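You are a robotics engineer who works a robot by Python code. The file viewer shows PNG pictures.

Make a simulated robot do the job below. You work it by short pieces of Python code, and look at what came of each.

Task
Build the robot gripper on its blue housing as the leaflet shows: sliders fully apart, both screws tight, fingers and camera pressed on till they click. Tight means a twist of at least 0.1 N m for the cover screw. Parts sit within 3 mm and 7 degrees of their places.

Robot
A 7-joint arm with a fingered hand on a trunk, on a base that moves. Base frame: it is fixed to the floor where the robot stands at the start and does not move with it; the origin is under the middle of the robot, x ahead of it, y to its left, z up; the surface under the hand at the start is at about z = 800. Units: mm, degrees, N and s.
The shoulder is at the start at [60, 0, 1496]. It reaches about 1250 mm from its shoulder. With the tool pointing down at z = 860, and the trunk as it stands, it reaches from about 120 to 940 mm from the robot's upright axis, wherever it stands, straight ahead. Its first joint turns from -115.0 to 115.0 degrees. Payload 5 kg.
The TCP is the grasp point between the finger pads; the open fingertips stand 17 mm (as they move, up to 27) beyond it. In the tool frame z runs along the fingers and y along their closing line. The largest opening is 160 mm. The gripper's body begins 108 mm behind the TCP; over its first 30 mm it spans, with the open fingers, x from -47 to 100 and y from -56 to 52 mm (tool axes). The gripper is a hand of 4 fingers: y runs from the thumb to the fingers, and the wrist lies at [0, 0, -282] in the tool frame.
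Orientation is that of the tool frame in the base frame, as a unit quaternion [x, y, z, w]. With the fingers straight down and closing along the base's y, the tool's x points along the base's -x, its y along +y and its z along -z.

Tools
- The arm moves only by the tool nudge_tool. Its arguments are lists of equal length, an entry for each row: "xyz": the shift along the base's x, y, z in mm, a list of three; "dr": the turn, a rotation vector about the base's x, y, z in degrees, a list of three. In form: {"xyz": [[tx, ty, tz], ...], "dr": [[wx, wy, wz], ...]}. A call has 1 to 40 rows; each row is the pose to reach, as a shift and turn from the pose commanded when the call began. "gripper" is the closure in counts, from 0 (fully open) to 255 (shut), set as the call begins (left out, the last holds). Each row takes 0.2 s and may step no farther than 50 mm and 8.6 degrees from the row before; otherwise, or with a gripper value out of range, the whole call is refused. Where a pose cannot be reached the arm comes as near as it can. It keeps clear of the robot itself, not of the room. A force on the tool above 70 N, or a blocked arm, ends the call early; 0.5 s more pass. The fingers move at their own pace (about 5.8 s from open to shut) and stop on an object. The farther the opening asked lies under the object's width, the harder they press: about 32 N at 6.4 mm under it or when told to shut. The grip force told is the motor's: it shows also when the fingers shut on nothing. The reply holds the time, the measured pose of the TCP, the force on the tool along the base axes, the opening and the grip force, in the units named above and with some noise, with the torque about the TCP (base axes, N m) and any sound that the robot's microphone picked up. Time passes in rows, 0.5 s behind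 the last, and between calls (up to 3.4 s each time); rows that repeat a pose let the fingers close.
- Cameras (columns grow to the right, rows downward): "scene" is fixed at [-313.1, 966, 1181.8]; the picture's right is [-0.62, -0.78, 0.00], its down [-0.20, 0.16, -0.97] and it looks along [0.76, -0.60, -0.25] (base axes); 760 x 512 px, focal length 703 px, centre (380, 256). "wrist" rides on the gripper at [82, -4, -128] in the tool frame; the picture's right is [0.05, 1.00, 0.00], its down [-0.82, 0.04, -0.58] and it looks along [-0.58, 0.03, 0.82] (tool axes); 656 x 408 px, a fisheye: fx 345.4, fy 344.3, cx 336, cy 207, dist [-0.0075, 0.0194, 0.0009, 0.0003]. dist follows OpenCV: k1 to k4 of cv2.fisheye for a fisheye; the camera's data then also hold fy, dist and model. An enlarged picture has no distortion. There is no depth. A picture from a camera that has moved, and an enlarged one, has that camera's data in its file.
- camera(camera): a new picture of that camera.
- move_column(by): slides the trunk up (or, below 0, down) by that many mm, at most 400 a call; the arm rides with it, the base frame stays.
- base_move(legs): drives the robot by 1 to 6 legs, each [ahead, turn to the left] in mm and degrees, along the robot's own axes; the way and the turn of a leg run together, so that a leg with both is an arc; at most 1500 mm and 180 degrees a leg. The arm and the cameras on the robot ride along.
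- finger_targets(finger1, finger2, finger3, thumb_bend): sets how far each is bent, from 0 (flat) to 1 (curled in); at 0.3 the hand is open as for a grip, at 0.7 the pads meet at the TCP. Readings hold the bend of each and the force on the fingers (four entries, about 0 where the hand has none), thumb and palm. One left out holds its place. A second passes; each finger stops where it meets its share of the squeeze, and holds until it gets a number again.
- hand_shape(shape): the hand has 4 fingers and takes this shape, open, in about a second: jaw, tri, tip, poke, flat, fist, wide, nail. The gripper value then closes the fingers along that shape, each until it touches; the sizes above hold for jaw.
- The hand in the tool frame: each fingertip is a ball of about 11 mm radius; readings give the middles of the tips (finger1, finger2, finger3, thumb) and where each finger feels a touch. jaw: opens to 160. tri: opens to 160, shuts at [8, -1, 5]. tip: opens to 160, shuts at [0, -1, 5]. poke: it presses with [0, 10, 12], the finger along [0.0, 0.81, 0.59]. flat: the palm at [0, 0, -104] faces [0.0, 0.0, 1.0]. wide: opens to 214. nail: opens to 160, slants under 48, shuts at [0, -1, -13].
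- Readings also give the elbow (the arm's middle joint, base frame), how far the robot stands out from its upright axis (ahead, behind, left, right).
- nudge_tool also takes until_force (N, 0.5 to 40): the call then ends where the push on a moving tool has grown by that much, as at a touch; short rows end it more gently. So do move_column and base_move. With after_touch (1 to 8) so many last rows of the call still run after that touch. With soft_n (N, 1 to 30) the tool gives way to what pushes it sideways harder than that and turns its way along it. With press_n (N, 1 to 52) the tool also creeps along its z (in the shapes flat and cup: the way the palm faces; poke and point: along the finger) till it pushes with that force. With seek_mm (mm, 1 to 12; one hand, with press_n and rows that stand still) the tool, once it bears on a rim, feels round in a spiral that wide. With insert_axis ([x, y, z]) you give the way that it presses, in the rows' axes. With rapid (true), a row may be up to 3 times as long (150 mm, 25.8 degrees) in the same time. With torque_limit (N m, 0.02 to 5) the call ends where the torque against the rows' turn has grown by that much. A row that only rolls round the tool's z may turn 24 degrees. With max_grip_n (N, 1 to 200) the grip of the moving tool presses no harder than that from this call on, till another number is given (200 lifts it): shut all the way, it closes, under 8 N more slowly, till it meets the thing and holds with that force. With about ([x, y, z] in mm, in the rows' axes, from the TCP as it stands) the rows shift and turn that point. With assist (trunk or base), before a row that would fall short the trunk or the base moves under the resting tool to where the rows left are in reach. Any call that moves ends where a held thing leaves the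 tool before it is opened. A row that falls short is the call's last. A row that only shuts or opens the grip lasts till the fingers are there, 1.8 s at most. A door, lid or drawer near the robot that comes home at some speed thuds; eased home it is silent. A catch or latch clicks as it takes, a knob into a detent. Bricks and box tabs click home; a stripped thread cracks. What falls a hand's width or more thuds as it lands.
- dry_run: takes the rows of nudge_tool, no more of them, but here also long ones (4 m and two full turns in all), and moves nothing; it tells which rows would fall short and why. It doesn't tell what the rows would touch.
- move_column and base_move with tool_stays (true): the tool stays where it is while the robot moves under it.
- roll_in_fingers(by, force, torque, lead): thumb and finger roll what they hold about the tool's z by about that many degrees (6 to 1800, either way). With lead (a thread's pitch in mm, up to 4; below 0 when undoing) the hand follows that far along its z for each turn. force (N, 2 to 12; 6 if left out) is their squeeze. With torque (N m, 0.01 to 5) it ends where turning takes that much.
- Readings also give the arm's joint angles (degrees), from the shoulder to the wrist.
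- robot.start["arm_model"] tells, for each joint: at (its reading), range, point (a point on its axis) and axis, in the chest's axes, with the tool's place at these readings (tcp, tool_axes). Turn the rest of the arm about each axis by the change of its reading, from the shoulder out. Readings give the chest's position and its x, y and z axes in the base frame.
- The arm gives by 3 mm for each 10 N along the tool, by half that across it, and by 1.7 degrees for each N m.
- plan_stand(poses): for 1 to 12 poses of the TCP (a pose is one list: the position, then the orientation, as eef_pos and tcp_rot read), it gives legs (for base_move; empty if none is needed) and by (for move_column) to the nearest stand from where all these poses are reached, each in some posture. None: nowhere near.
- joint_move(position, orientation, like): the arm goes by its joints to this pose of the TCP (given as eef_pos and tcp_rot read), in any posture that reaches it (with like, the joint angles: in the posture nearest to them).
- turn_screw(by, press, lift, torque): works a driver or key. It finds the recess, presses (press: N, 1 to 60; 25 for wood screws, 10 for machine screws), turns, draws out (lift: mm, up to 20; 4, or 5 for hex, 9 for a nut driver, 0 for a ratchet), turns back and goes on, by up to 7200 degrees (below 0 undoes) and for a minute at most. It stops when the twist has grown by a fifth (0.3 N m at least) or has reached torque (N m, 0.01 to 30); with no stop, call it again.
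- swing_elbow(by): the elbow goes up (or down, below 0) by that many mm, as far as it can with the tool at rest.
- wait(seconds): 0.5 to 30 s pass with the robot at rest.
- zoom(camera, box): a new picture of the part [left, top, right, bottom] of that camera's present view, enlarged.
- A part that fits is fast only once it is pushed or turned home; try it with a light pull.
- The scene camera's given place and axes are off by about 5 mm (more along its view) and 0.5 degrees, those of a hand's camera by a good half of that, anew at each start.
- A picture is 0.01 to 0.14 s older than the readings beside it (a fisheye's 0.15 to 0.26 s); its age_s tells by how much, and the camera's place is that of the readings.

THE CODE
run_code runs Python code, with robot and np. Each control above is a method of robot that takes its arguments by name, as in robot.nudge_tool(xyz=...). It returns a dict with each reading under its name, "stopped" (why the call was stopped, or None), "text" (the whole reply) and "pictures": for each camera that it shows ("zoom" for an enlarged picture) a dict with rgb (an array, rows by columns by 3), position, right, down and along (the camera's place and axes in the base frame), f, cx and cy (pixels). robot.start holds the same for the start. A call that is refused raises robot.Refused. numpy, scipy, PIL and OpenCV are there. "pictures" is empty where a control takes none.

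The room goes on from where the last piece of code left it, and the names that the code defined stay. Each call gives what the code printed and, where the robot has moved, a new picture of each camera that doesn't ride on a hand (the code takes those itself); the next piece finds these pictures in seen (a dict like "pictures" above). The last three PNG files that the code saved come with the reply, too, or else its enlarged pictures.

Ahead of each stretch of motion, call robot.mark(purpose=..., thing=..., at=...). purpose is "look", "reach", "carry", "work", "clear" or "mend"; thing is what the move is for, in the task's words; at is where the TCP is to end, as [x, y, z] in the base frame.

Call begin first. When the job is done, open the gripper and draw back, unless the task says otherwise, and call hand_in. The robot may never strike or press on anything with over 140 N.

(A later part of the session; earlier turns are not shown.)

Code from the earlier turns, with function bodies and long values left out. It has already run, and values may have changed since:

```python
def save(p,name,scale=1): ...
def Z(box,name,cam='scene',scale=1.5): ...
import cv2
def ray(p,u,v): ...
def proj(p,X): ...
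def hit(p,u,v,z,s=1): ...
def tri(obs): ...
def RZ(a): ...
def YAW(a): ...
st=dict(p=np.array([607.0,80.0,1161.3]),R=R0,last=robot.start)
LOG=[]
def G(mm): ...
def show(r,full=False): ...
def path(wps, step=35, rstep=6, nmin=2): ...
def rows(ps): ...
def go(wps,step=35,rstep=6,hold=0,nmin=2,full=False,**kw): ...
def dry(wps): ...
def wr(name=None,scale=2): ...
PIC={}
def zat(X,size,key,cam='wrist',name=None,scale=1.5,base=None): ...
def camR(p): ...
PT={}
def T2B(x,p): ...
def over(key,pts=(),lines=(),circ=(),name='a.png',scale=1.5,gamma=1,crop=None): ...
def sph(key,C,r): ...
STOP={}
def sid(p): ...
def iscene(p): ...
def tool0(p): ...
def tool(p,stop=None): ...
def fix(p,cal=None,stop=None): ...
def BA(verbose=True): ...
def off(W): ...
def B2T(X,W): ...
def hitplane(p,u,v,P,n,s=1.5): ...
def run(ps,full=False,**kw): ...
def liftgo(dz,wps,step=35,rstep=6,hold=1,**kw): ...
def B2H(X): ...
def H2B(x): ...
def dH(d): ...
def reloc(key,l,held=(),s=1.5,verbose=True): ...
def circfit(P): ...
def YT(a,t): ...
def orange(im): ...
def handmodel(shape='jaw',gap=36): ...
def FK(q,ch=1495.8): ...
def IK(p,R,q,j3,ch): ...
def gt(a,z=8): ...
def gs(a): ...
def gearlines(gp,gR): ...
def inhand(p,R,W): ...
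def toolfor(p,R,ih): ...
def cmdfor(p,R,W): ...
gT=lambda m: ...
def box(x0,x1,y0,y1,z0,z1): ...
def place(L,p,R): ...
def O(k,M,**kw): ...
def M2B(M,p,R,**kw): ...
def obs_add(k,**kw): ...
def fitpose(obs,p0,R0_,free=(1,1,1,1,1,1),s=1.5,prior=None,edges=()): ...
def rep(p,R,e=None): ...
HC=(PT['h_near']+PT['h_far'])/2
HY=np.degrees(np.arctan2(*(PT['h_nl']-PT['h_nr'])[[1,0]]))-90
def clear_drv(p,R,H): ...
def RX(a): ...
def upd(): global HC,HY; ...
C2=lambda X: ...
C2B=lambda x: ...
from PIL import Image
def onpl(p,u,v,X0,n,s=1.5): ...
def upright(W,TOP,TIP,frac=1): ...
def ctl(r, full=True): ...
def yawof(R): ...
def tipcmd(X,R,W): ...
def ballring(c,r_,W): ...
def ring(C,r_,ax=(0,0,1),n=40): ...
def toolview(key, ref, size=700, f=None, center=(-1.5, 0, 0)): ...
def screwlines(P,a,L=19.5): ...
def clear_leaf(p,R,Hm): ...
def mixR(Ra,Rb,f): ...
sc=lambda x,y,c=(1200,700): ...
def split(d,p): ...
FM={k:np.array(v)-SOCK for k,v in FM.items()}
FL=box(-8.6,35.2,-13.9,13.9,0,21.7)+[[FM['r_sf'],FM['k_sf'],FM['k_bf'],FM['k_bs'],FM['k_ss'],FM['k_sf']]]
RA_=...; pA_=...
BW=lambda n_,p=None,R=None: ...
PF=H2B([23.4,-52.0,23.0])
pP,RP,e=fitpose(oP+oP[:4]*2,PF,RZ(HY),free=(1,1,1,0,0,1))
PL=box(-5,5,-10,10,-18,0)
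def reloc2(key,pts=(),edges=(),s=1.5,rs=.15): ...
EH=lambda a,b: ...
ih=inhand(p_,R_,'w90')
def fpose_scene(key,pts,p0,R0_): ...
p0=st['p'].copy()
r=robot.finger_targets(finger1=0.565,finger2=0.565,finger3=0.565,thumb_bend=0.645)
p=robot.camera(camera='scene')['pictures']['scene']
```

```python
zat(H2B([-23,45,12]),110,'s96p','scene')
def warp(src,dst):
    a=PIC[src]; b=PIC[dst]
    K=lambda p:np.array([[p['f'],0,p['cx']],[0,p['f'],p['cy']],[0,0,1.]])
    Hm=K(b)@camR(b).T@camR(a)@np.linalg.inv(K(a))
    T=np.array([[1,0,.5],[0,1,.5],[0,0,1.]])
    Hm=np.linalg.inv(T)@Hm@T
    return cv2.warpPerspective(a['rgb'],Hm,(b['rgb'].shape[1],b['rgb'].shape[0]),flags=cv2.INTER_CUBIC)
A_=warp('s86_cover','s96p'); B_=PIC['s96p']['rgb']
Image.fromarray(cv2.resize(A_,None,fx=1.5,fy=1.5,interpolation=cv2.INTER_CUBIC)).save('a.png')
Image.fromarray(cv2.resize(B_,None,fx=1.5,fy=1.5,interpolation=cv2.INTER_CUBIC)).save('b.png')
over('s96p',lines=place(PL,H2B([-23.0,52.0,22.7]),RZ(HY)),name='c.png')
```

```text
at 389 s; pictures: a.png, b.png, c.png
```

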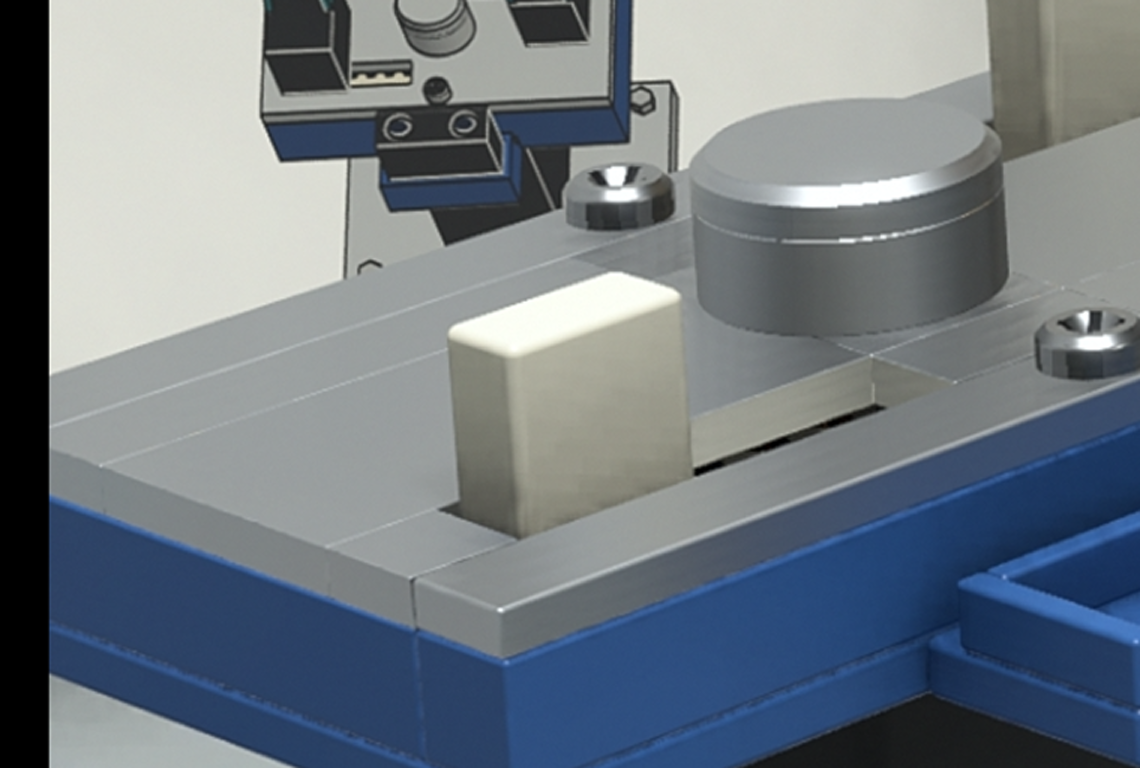

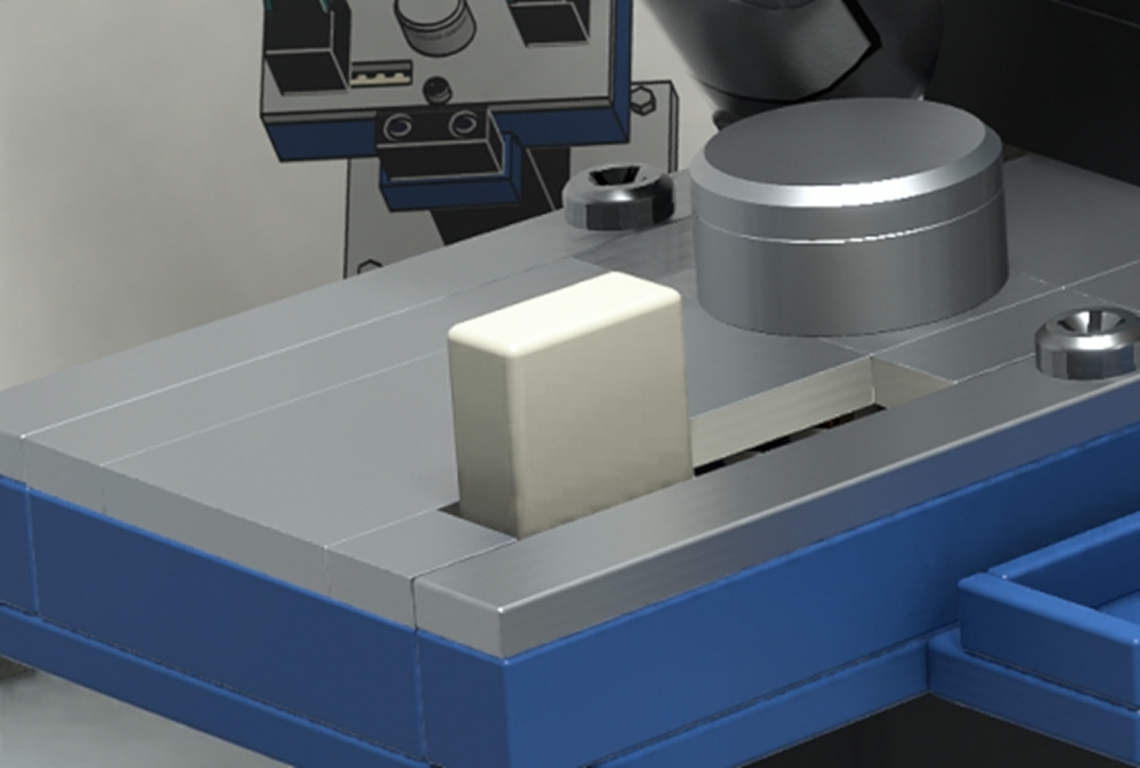

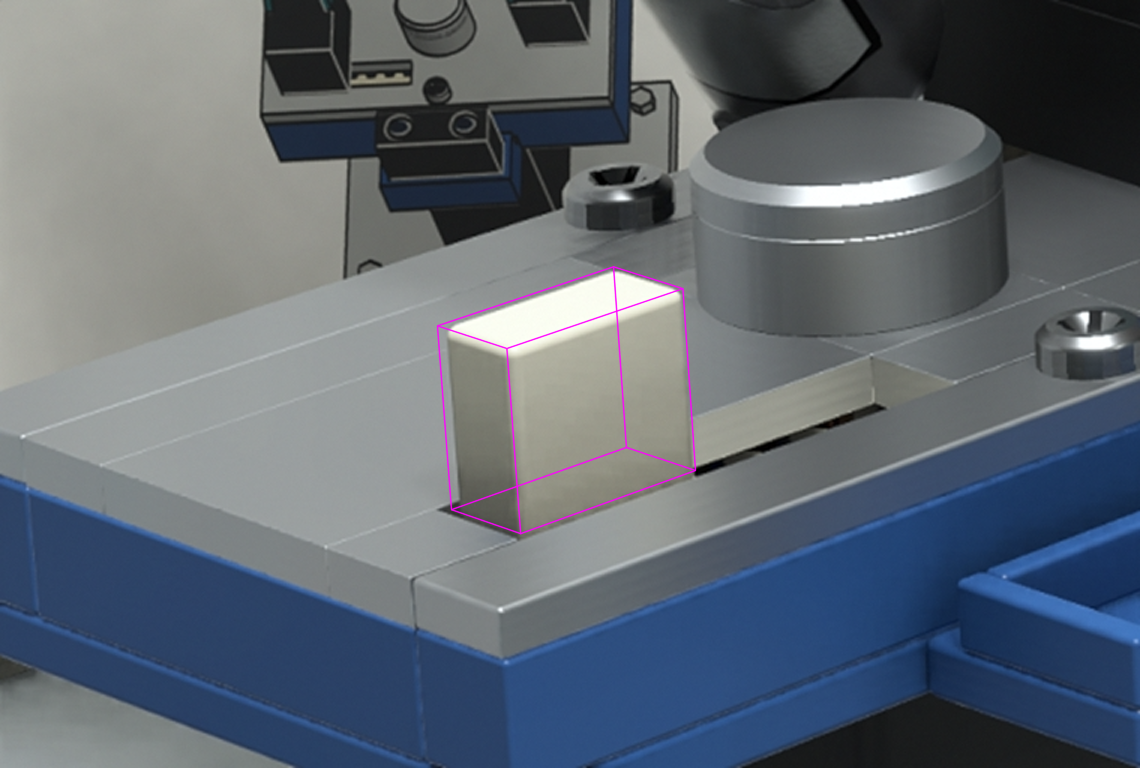

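```python
zat(H2B([10,-52,20]),110,'s96f','scene',name='a.png')
obs=O('s96',FM,t_sf=(640,333),t_bf=(783,371),t_bs=(881,338),b_bf=(787,471),b_bs=(885,438))+O('w96',FM,t_sf=(704,433),t_ss=(818,441),b_sf=(709,396),b_ss=(806,402))
p_,R_,e=fitpose(obs,H2B([23.3,-51.7,5.5]),RZ(HY+180)); rep(p_,R_,e)
over('s96f',lines=place(FL,H2B([23.3,-51.7,5.5]),RZ(HY+180)),name='b.png',gamma=.6)
over('w96',lines=place(FL,H2B([23.3,-51.7,5.5]),RZ(HY+180))+place(box(-43,43,-75,75,0,5),HC,RZ(HY)),name='c.png',gamma=.6)
```

```text
[ 21.7  -49.07   5.94] [-179.44   -0.12    0.69] [0.95 0.5  0.14 0.47 0.5  1.52 0.23 0.53 0.26]
at 389 s; pictures: a.png, b.png, c.png
```

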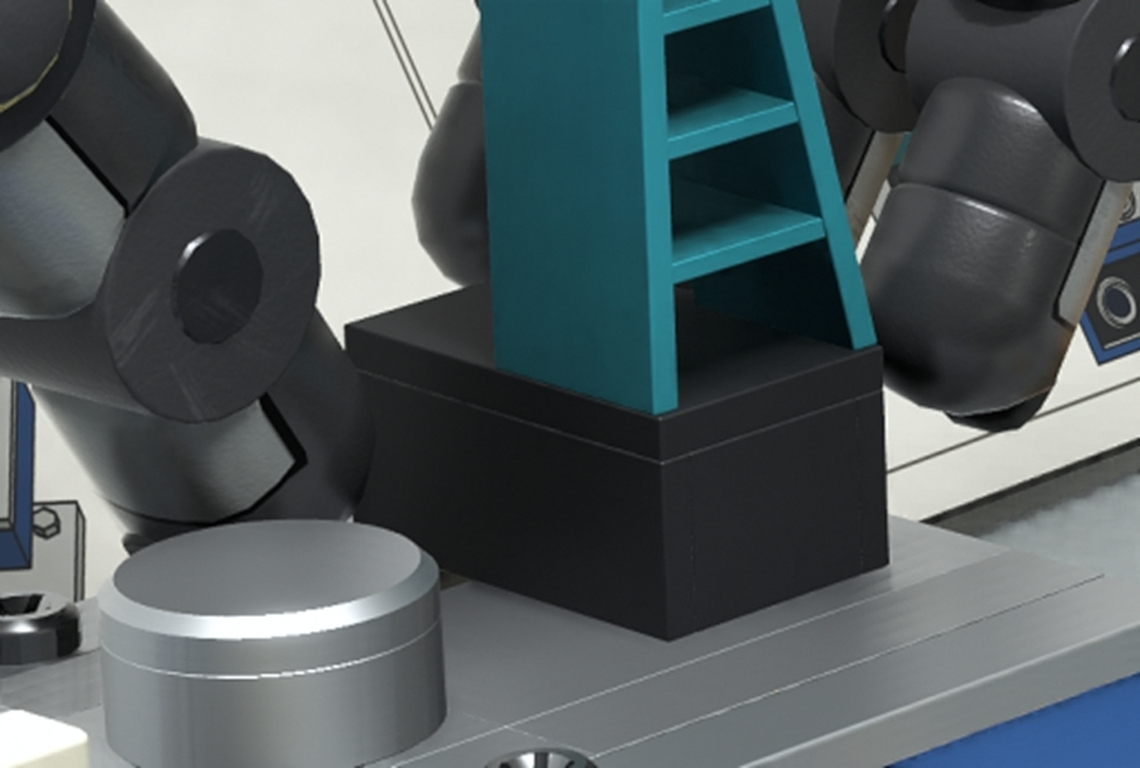

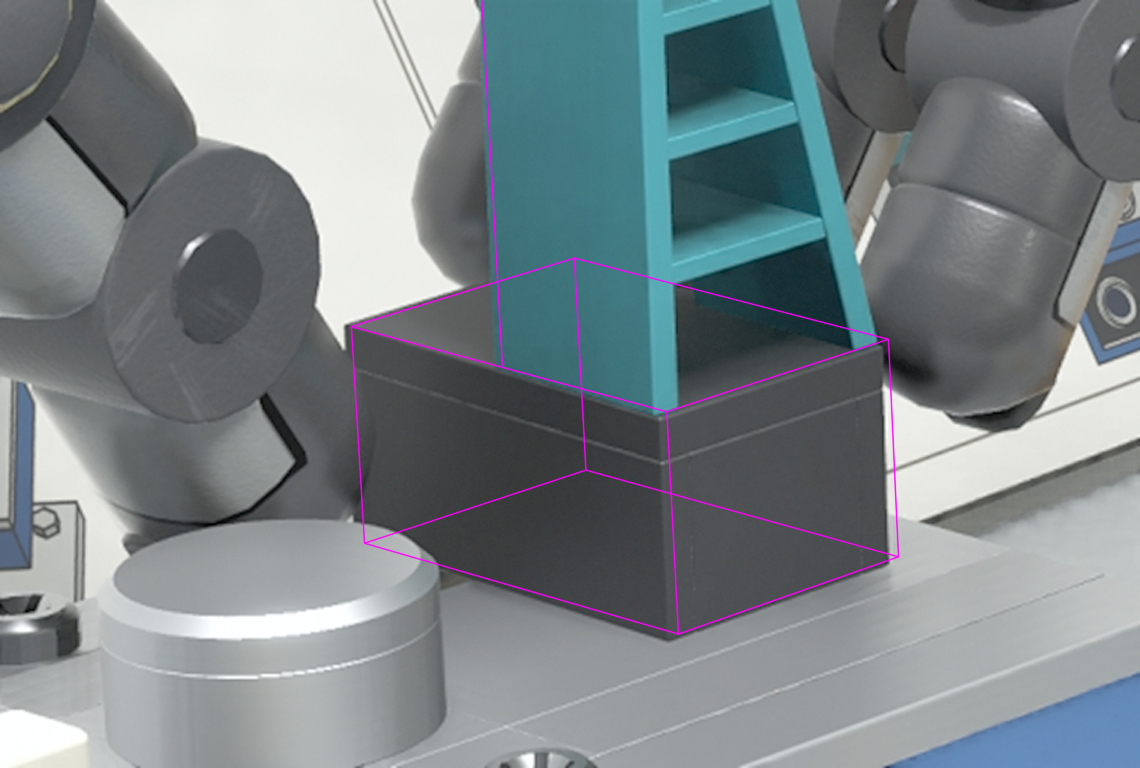

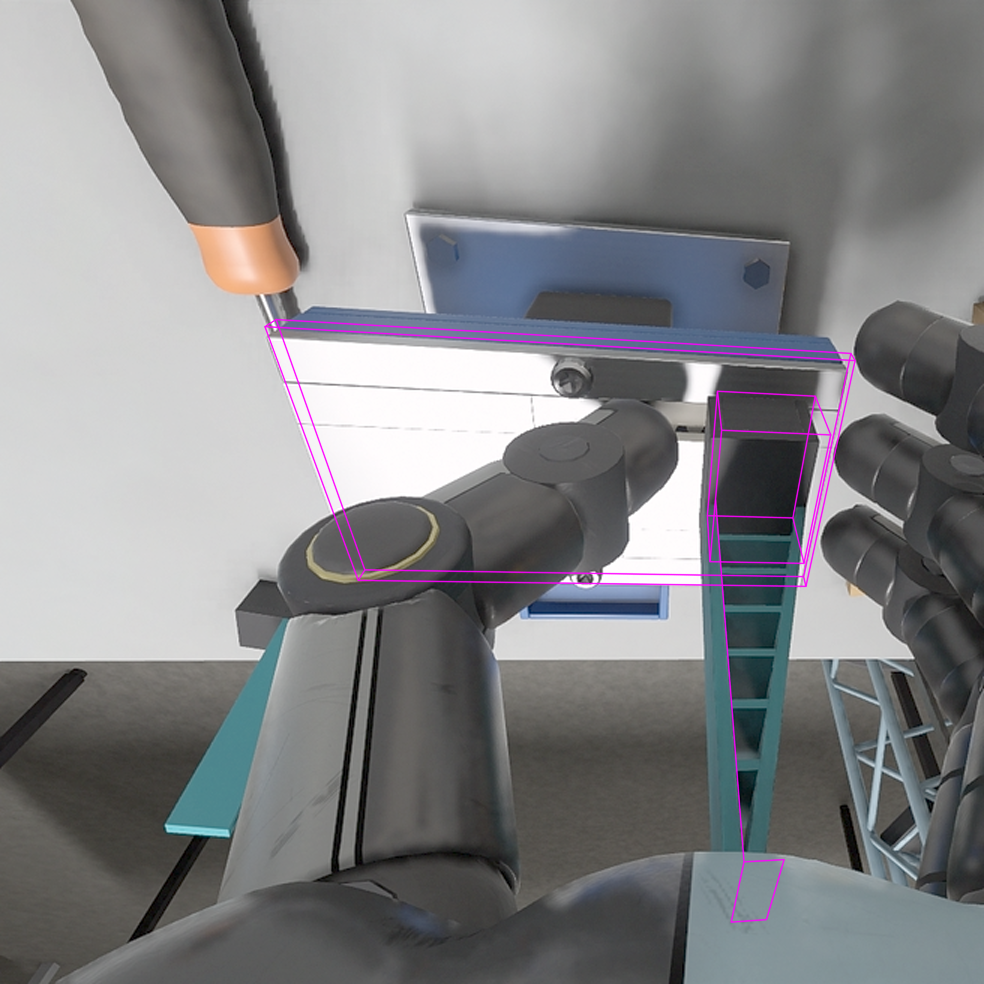

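```python
F=fix('w96')
for n,(u,v,z) in dict(cl=(269,336,5),cr=(846,373,5),sc=(571,381,9.1),sc2=(587,579,9.1),t_sf=(704,433,27.5),t_ss=(818,441,27.5),b_sf=(709,396,5.7),b_ss=(806,402,5.7),pl=(521,618,-5.9),pr=(668,619,-5.9)).items():
    print(n,B2H(hit(F,u,v,HC[2]+z,1.5)))
print(STOP.get(sid(PIC['w96'])),STOP.get(sid(PIC['w93'])),STOP.get(sid(PIC['w92'])))
zat(H2B([25,-52,15]),80,'w96b','wrist',name='a.png')
print([k for k in PT.keys()])
for k in PT: 
    h=B2H(PT[k])
    if np.abs(h).max()<100: print(k,h)
```

```text
cl [40.6  74.85  5.  ]
cr [ 39.21 -73.2    5.  ]
sc [34.49  1.22  9.1 ]
sc2 [-36.95   0.65   9.1 ]
t_sf [ 31.08 -33.46  27.5 ]
t_ss [ 30.15 -62.54  27.5 ]
b_sf [ 30.42 -35.55   5.7 ]
b_ss [ 30.04 -63.19   5.7 ]
pl [-72.24  28.82  -5.9 ]
pr [-72.23 -26.64  -5.9 ]
None None None
['cv_h1', 'cv_h2', 'cv_nl', 'cv_fl', 'cv_fr', 'cv_nr', 'bl_br', 'bl_bl', 'bl_tr', 'bl_tl', 'washer', 'bolt', 'h_near', 'h_nr', 'h_nl', 'lens1', 'lens2', 'screw1', 'bl_tfl', 'stand1', 'stand2', 'h_far', 'wash6', 'sh_nl', 'sh_nr', 'sh_bl', 'blkR_n', 'blkR_f', 'blkR_c', 'blkL_n', 'blkL_f', 'pk_nl', 'pk_nr', 'h_fl', 'r24a', 'r24b', 'r24c', 'r24d', 'r25a', 'r25b', 'r25c', 'r25d', 'bl_hole', 'bl_tfr', 'screw2', 'ch_far', 'ch_near', 'hold_a', 'hold_b', 'hold_c', 'hold_d']
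bolt [-43.21 -58.03 -76.48]
h_near [-35.64   0.03   0.04]
h_nr [-41.89 -74.75  -0.14]
h_nl [-41.89  74.87  -0.11]
h_far [35.64 -0.03 -0.04]
wash6 [-1.46 -0.83 34.14]
sh_nl [-3.63  3.75  4.59]
sh_nr [-3.69 -3.88  4.74]
sh_bl [ -3.96   3.99 -12.47]
blkR_n [ -9.65 -24.08  -1.17]
blkR_f [  9.47 -24.03  -0.71]
blkR_c [-12.12 -24.    -3.52]
blkL_n [-9.67 24.25 -1.2 ]
blkL_f [ 9.68 24.13 -1.19]
pk_nl [-72.06  28.15  -6.52]
pk_nr [-71.98 -27.83  -6.51]
h_fl [41.18 75.11 -0.09]
r24a [-26.22 -17.89  18.46]
r24b [-16.07 -18.09  18.5 ]
r24c [-10.06 -13.81  18.58]
r24d [-25.94 -17.92   6.84]
r25a [-28.81 -15.22  13.  ]
r25b [-18.69 -15.42  12.93]
r25c [-12.8  -11.14  13.02]
r25d [-28.8  -15.33   1.42]
ch_far [35.17  0.75  5.18]
ch_near [-35.95   1.61   5.02]
at 389 s; pictures: a.png
```

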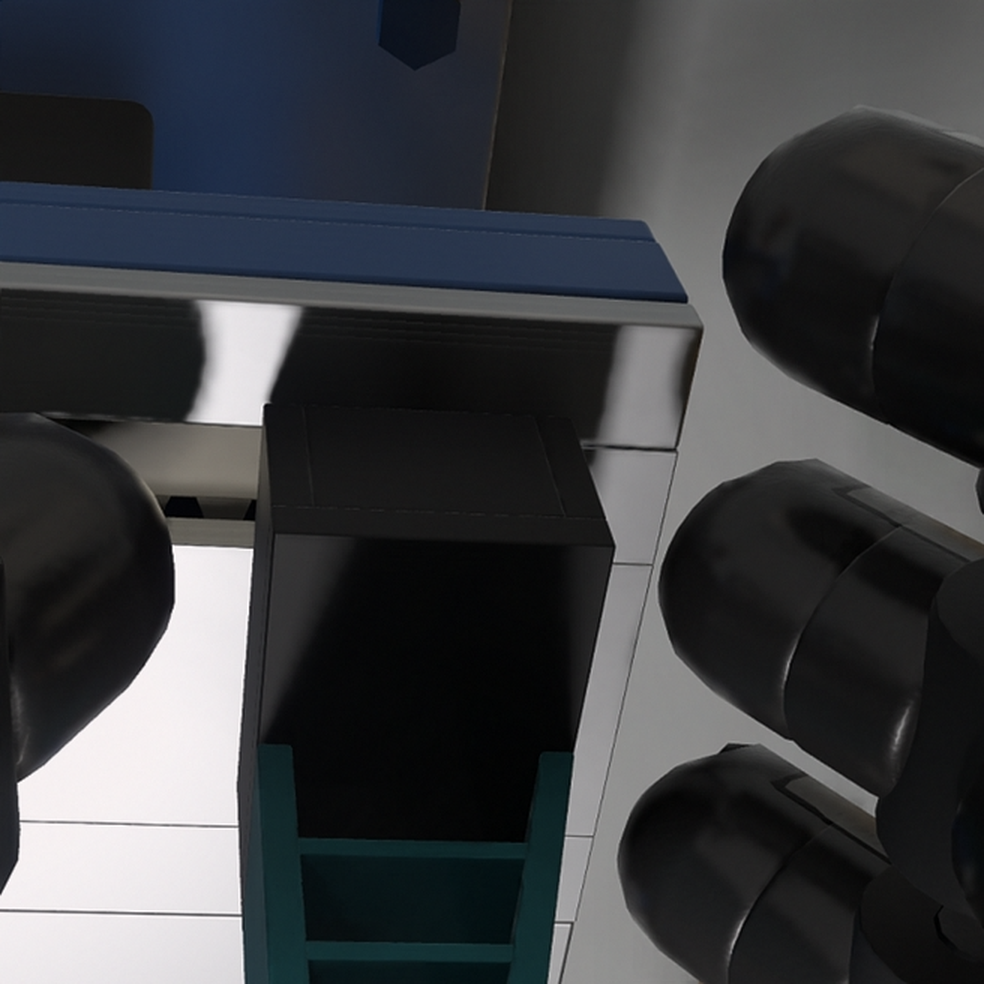

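```python
reloc('w96',[(H2B([41.6,74.8,5]),269,336),(H2B([41.6,-74.8,5]),846,373),(H2B([35.5,0,9.1]),571,381),(H2B([-35.5,0,9.1]),587,579),(H2B([-72,28,-5.9]),521,618),(H2B([-72,-28,-5.9]),668,619)])
for t in st['last']['fingertips']: print(B2H(T2B(t,'w96')))
obs=O('s96f',FM,t_sf=(345,325),t_bf=(659,418),t_bs=(881,346),b_bf=(668,641),b_bs=(889,564))+O('w96b',FM,t_sf=(273,533),t_ss=(615,546),b_sf=(264,404),b_ss=(573,418))
p_,R_,e=fitpose(obs,H2B([23.3,-51.7,5.5]),RZ(HY+180)); rep(p_,R_,e)
F=fix('w96b'); print('slot end',B2H(hit(F,598,449,HC[2]+5,1.5)),'corner',B2H(hit(F,703,326,HC[2]+5,1.5)))
F=fix('s96p'); print('near slot',[B2H(hit(F,u,v,HC[2]+5,1.5)) for u,v in [(439,508),(521,539),(872,356),(955,382),(500,611)]])
```

```text
reloc [ 2.47 -0.59  1.23  0.12  0.1   0.13] res [0.27 0.59 0.54 0.69 0.08 0.28] tool [481.57 601.38 919.14] cmd-tool [-3.09 -0.93 -2.3 ]
[ 57.04 -79.66  25.32]
[ 26.82 -79.72  25.18]
[ -2.41 -82.28  24.63]
[ 24.2  -16.32  23.54]
[ 23.59 -50.47   5.82] [-179.74    1.18   -0.1 ] [0.23 0.14 0.06 0.05 0.13 0.19 0.07 0.21 0.22]
slot end [ 28.85 -67.62   5.  ] corner [ 41.63 -75.03   5.  ]
near slot [array([-17.37,  62.89,   5.  ]), array([-29.76,  63.31,   5.  ]), array([-17.74,  12.32,   5.  ]), array([-29.74,  12.29,   5.  ]), array([-42.51,  75.58,   5.  ])]
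at 389 s; pictures: none, as the robot has not moved
```

```python
ev=RZ(HY).apply([0,1,0]); p0=st['p'].copy(); R_c=st['R']
robot.mark(purpose='work',thing='right finger: push its slider fully out',at=list(map(float,p0-ev*9.8)))
r=run([(p0-ev*d,R_c) for d in (3,5.8,7.3,8.3,9.1,9.8,9.8,9.8,9.8)],until_force=4,full=True)
zat(H2B([10,-52,20]),110,'s97f','scene'); zat(H2B([25,-52,15]),80,'w97b','wrist',name='b.png')
over('s97f',lines=place(FL,H2B([23.3,-51.7,5.5]),RZ(HY+180)),name='a.png',gamma=.6)
```

```text
t 391.0 cmd [481.03 590.99 916.84] meas [480.8, 590.3, 916.5] rerr [ 0.01 -0.31 -0.55] F [-0.3, 0.9, -0.1] T [0.02, 0.04, 0.01] gap 55.3 grip 0.0 stop None
   {'mean force': [-0.24, 0.89, 0.49], 'touch': [None, None, None, [0.2, -13.2, 5.2]], "joints allow a turn about the tool's z of": [80.0, -340.0]}
time: 391.0
eef_pos: [480.8, 590.3, 916.5]
tcp_rot: [0.988, 0.148, 0.006, 0.038]
wrist_force: [-0.3, 0.9, -0.1]
mean force: [-0.24, 0.89, 0.49]
torque: [0.02, 0.04, 0.01]
finger_gap: 55.3
grasp_force: 0.0
shape: fingers
bend: [0.56, 0.56, 0.56, 0.64]
finger forces: [0.1, 0.1, 0.1, 0.1, 1.3, 0.1]
fingertips: [[30.1, 39.0, 6.8], [0.2, 38.9, 5.8], [-29.4, 39.3, 7.6], [0.3, -23.8, 3.7]]
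touch: [-, -, -, [0.2, -13.2, 5.2]]
joint angles: [-70.3, 61.9, -21.5, 87.7, 25.8, 38.0, 110.9]
elbow: [230.6, 425.5, 1544.6]
joints allow a turn about the tool's z of: [80.0, -340.0]
trunk travel left (down, up): [-701.0, 289.0]
robot x, y, heading: [0.7, -1.3, -0.1]
stands out: [581.0, 310.0, 679.0, 350.0]
chest position: [0.3, 0.8, 1347.2]
chest axes: [[1.0, 0.0001, 0.0], [-0.0001, 1.0, -0.0005], [0.0, 0.0005, 1.0]]
at 391 s; pictures: scene, b.png, a.png
```

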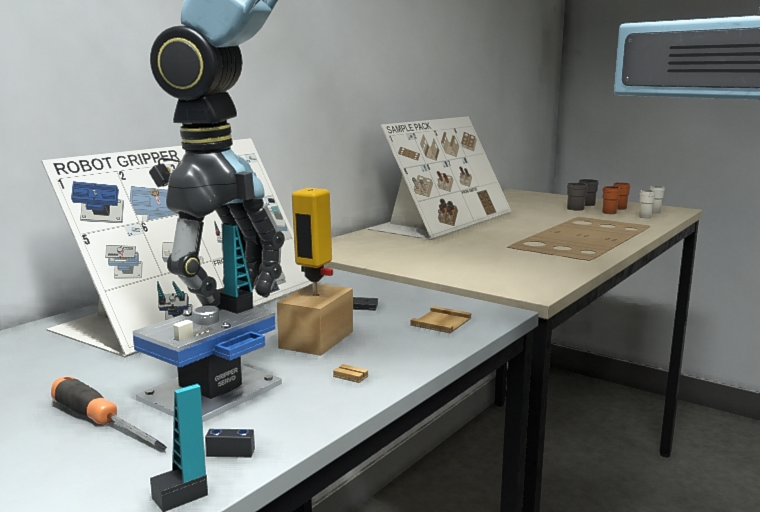

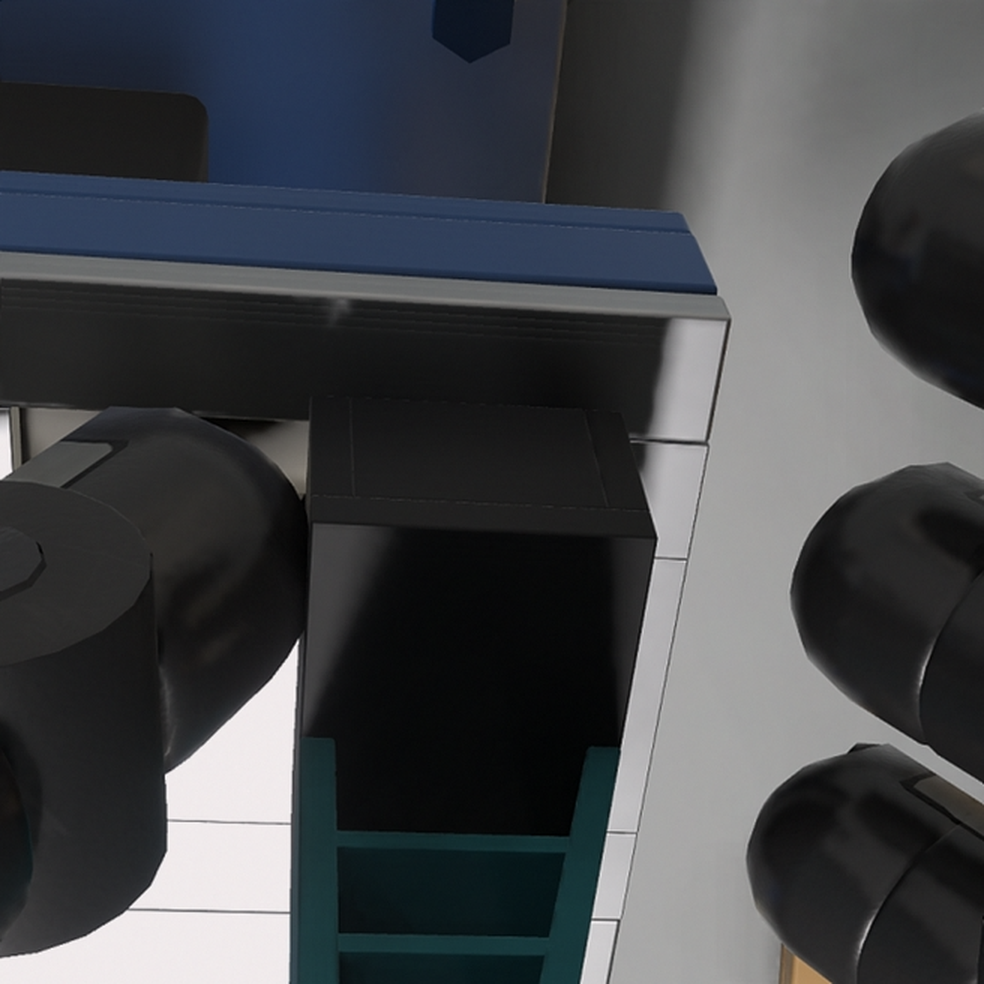

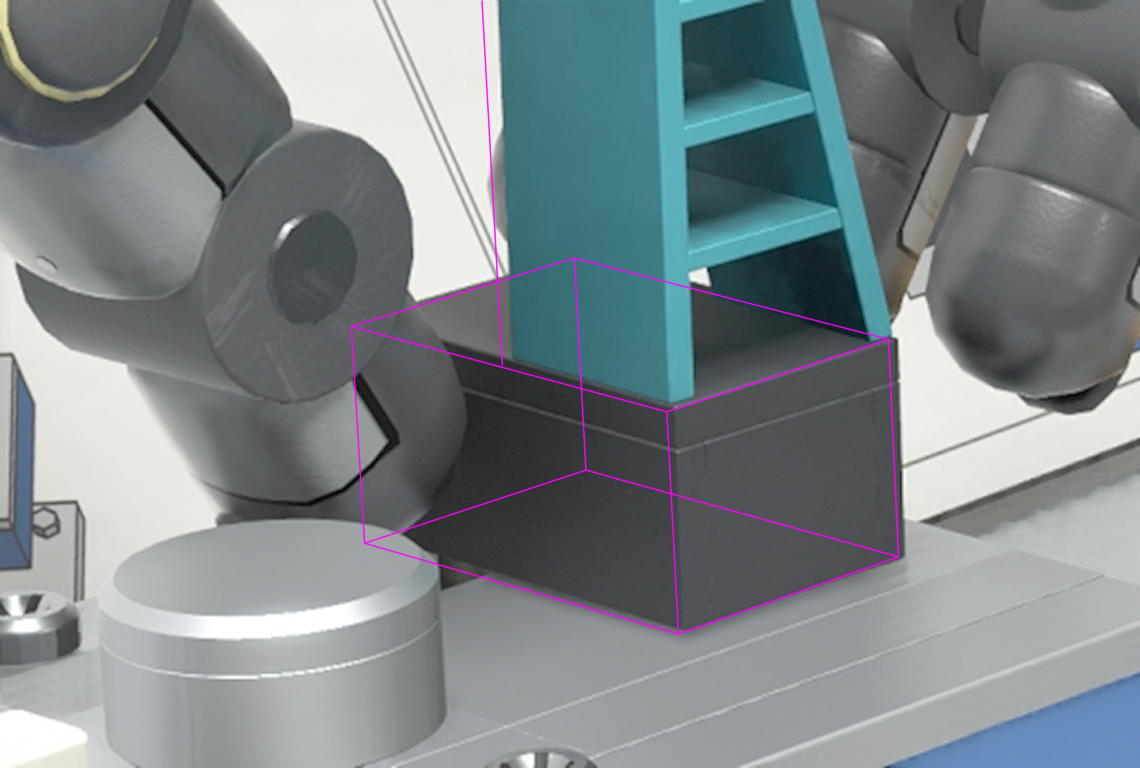

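```python
p0=st['p'].copy(); R_c=st['R']
top=p0+ev*6; top[2]=1042
robot.mark(purpose='clear',thing='right finger',at=list(map(float,top)))
r=run([(p0+ev*2.5+[0,0,1],R_c),(p0+ev*5+[0,0,10],R_c),(p0+ev*6+[0,0,35],R_c),(p0+ev*6+[0,0,70],R_c),(p0+ev*6+[0,0,103],R_c),(top,R_c)])
OFF=np.array([-1.2,-0.3,-0.5])
gA=np.array(pA_)+RA_.apply([0,0,0])+OFF
dry([(np.r_[gA[:2],960],YAW(-90)),(np.r_[gA[:2],824],YAW(-90)),(H2B([-23,52,60]),YAW(15.1)),(H2B([-23,52,25]),YAW(15.1))])
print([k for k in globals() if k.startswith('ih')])
```

```text
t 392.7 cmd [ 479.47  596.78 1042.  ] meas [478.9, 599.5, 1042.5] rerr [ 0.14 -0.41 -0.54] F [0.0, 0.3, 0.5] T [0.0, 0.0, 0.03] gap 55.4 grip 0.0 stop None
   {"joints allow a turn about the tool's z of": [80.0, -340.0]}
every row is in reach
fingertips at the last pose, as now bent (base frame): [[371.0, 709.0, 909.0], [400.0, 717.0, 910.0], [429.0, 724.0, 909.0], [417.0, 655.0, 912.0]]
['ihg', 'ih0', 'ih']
at 393 s; pictures: scene
```

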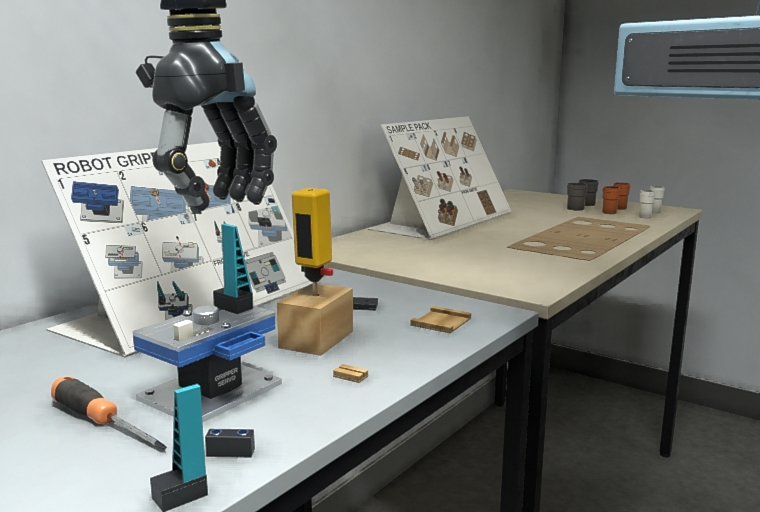

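```python
zat(H2B([10,-52,20]),110,'s98f','scene')
over('s98f',lines=place(FL,H2B([23.3,-51.7,5.5]),RZ(HY+180)),name='a.png',gamma=.6)
print(ih[0],ih[1].as_euler('ZYX',degrees=True))
for p,R,r in LOG[-16:]: print(r['time'],p,round(yawof(R),1),r['eef_pos'],r['finger_gap'],r['grasp_force'],r['fingertips'],r['stopped'])
zat(np.array(pA_)+[0,-10,50],190,'s98A','scene')
over('s98A',lines=place(FL,np.array(pA_),RA_),name='b.png',gamma=.7)
```

```text
[-1.11  8.42 21.13] [-178.11    0.3   176.06]
361.2 [ 496.25  461.93 1030.78] -151.5 [497.3, 463.3, 1032.5] 20.0 32.1 [[30.0, -2.4, 1.8], [-0.2, 34.1, 7.2], [-30.4, 2.8, 3.8], [-0.1, -25.6, 2.7]] None
365.1 [495.53 461.64 959.78] -151.5 [494.4, 461.7, 960.1] 19.7 31.9 [[30.0, -2.4, 1.8], [-0.2, 34.1, 7.2], [-30.4, 2.8, 3.8], [-0.1, -25.6, 2.7]] None
368.2 [495.53 461.64 959.78] -151.5 [496.1, 460.1, 960.8] 67.1 0.0 [[29.4, 41.3, 6.4], [0.0, 53.4, 5.9], [-30.2, 41.5, 5.8], [0.1, -44.5, 3.7]] None
369.5 [ 496.96  459.01 1051.78] -151.5 [496.6, 460.1, 1053.0] 68.0 0.0 [[30.9, 42.5, 7.0], [-0.5, 54.1, 7.4], [-29.9, 42.5, 7.3], [0.1, -44.5, 3.7]] None
373.0 [376.7  399.52 846.  ] -120.1 [375.7, 398.9, 846.1] 47.5 0.1 [[30.7, 34.3, 7.5], [-0.2, 34.9, 5.6], [-30.5, 34.1, 7.1], [0.3, -36.9, 4.1]] None
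374.6 [377.06 400.58 820.88] -119.8 [376.9, 400.3, 822.4] 42.3 0.1 [[30.3, 32.7, 6.3], [0.2, 31.9, 6.0], [-30.7, 31.5, 7.1], [0.2, -34.5, 4.2]] None
375.7 [377.06 400.58 820.88] -119.8 [376.3, 400.0, 824.1] 40.2 15.5 [[30.3, 32.7, 6.3], [0.1, 30.9, 8.7], [-29.0, 32.5, 7.4], [-0.3, -14.3, 4.7]] None
379.4 [479.84 600.25 942.43] -163.8 [480.8, 600.5, 945.7] 40.2 15.5 [[30.3, 32.7, 6.3], [0.1, 30.9, 8.7], [-29.0, 32.5, 7.4], [-0.3, -14.3, 4.7]] None
380.9 [477.78 600.12 933.34] -162.9 [476.7, 598.9, 935.4] 40.2 14.8 [[30.3, 32.7, 6.3], [0.1, 30.9, 8.7], [-29.0, 32.5, 7.4], [-0.3, -14.3, 4.7]] None
384.0 [478.48 600.45 915.34] -162.4 [478.5, 600.3, 918.3] 40.2 15.8 [[30.3, 32.7, 6.3], [0.1, 30.9, 8.7], [-29.0, 32.5, 7.4], [-0.3, -14.3, 4.7]] None
385.5 [478.48 600.45 908.34] -162.4 [478.7, 600.2, 914.7] 39.2 17.8 [[30.3, 32.7, 6.3], [0.1, 30.9, 8.7], [-29.0, 32.5, 7.4], [-0.3, -14.3, 4.7]] None
387.0 [478.48 600.45 918.64] -162.4 [478.5, 600.0, 918.9] 39.8 14.6 [[30.3, 32.7, 6.3], [0.1, 30.9, 8.7], [-29.0, 32.5, 7.4], [-0.3, -14.3, 4.7]] None
387.4 [478.48 600.45 916.84] -162.4 [479.2, 600.1, 918.3] 39.8 14.9 [[30.3, 32.7, 6.3], [0.1, 30.9, 8.7], [-29.0, 32.5, 7.4], [-0.3, -14.3, 4.7]] None
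388.7 [478.48 600.45 916.84] -162.4 [479.2, 600.0, 918.3] 56.1 0.1 [[30.1, 39.0, 6.8], [-0.1, 37.9, 6.9], [-29.4, 39.3, 7.6], [-0.3, -25.5, 3.8]] None
391.0 [481.03 590.99 916.84] -162.4 [480.8, 590.3, 916.5] 55.3 0.0 [[30.1, 39.0, 6.8], [0.2, 38.9, 5.8], [-29.4, 39.3, 7.6], [0.3, -23.8, 3.7]] None
392.7 [ 479.47  596.78 1042.  ] -162.4 [478.9, 599.5, 1042.5] 55.4 0.0 [[30.1, 39.0, 6.8], [0.2, 38.9, 5.8], [-29.4, 39.3, 7.6], [-0.6, -25.4, 4.1]] None
at 393 s; pictures: a.png, b.png
```

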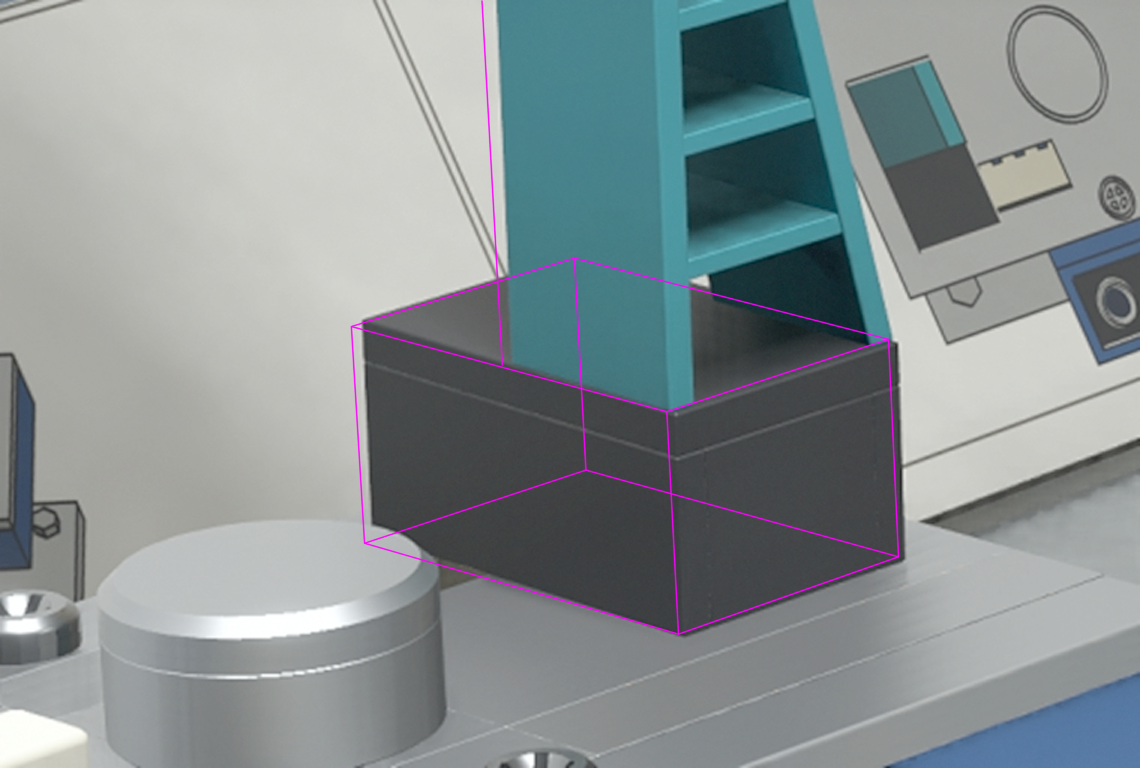

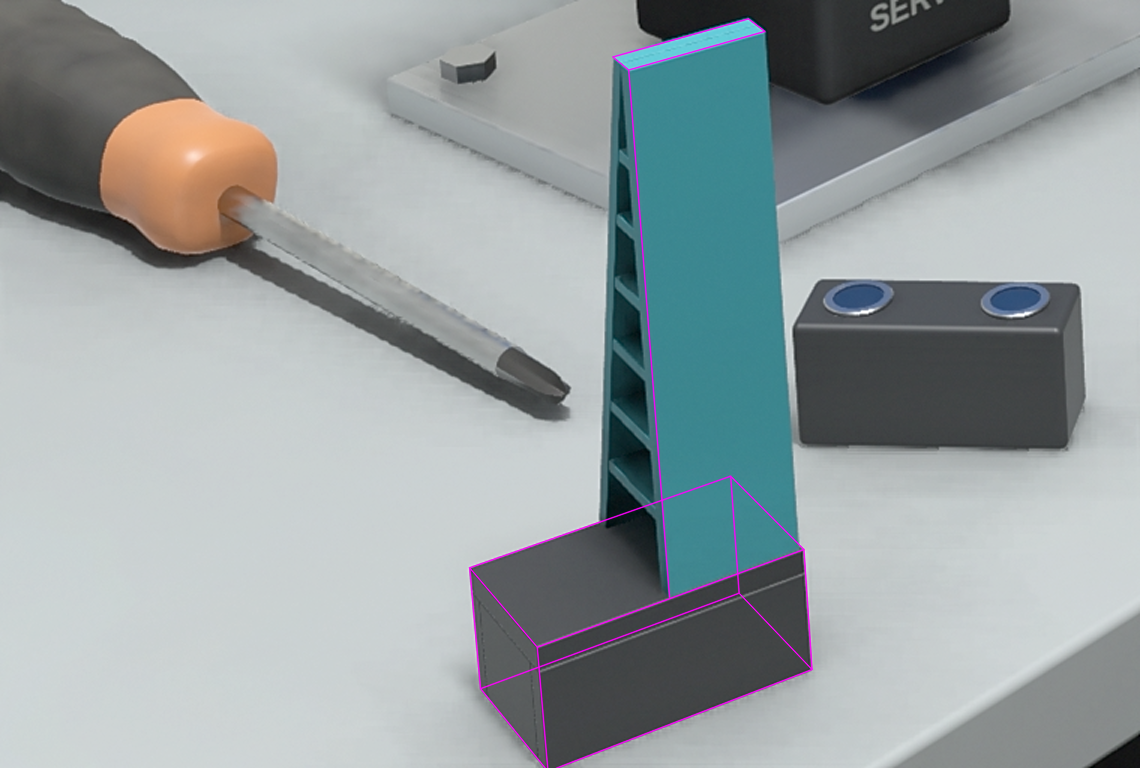

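```python
gA=np.array(pA_)+RA_.apply([-0.5,0,0])+OFF
robot.mark(purpose='reach',thing='left finger',at=[float(gA[0]),float(gA[1]),823.])
RA=YAW(-90)
r=go([([400,660,1042],mixR(st['R'],RA,.35)),(np.r_[gA[:2]+[35,-25],1005],mixR(st['R'],RA,.88)),(np.r_[gA[:2],958],RA),(np.r_[gA[:2],846],RA)],step=32,rstep=7,hold=3,gripper=G(48))
zat(np.array(pA_)+[0,-10,45],190,'s99','scene'); zat(np.array(pA_)+[0,-5,25],110,'w99','wrist')
over('s99',lines=place(FL,np.array(pA_),RA_),pts=[T2B(t,'w99') for t in r['fingertips']],name='a.png',gamma=.7)
over('w99',lines=place(FL,np.array(pA_),RA_),pts=[T2B(t,'w99') for t in r['fingertips']],name='b.png',gamma=.6)
```

```text
t 396.8 cmd [253.69 769.63 846.  ] meas [254.4, 769.7, 846.6] rerr [-0.08 -0.08 -0.32] F [0.4, -0.9, -0.1] T [0.0, -0.05, -0.04] gap 48.1 grip 0.1 stop None
   {'mean force': [-0.06, 0.52, 0.19], "joints allow a turn about the tool's z of": [130.0, -280.0]}
at 397 s; pictures: scene, a.png, b.png
```

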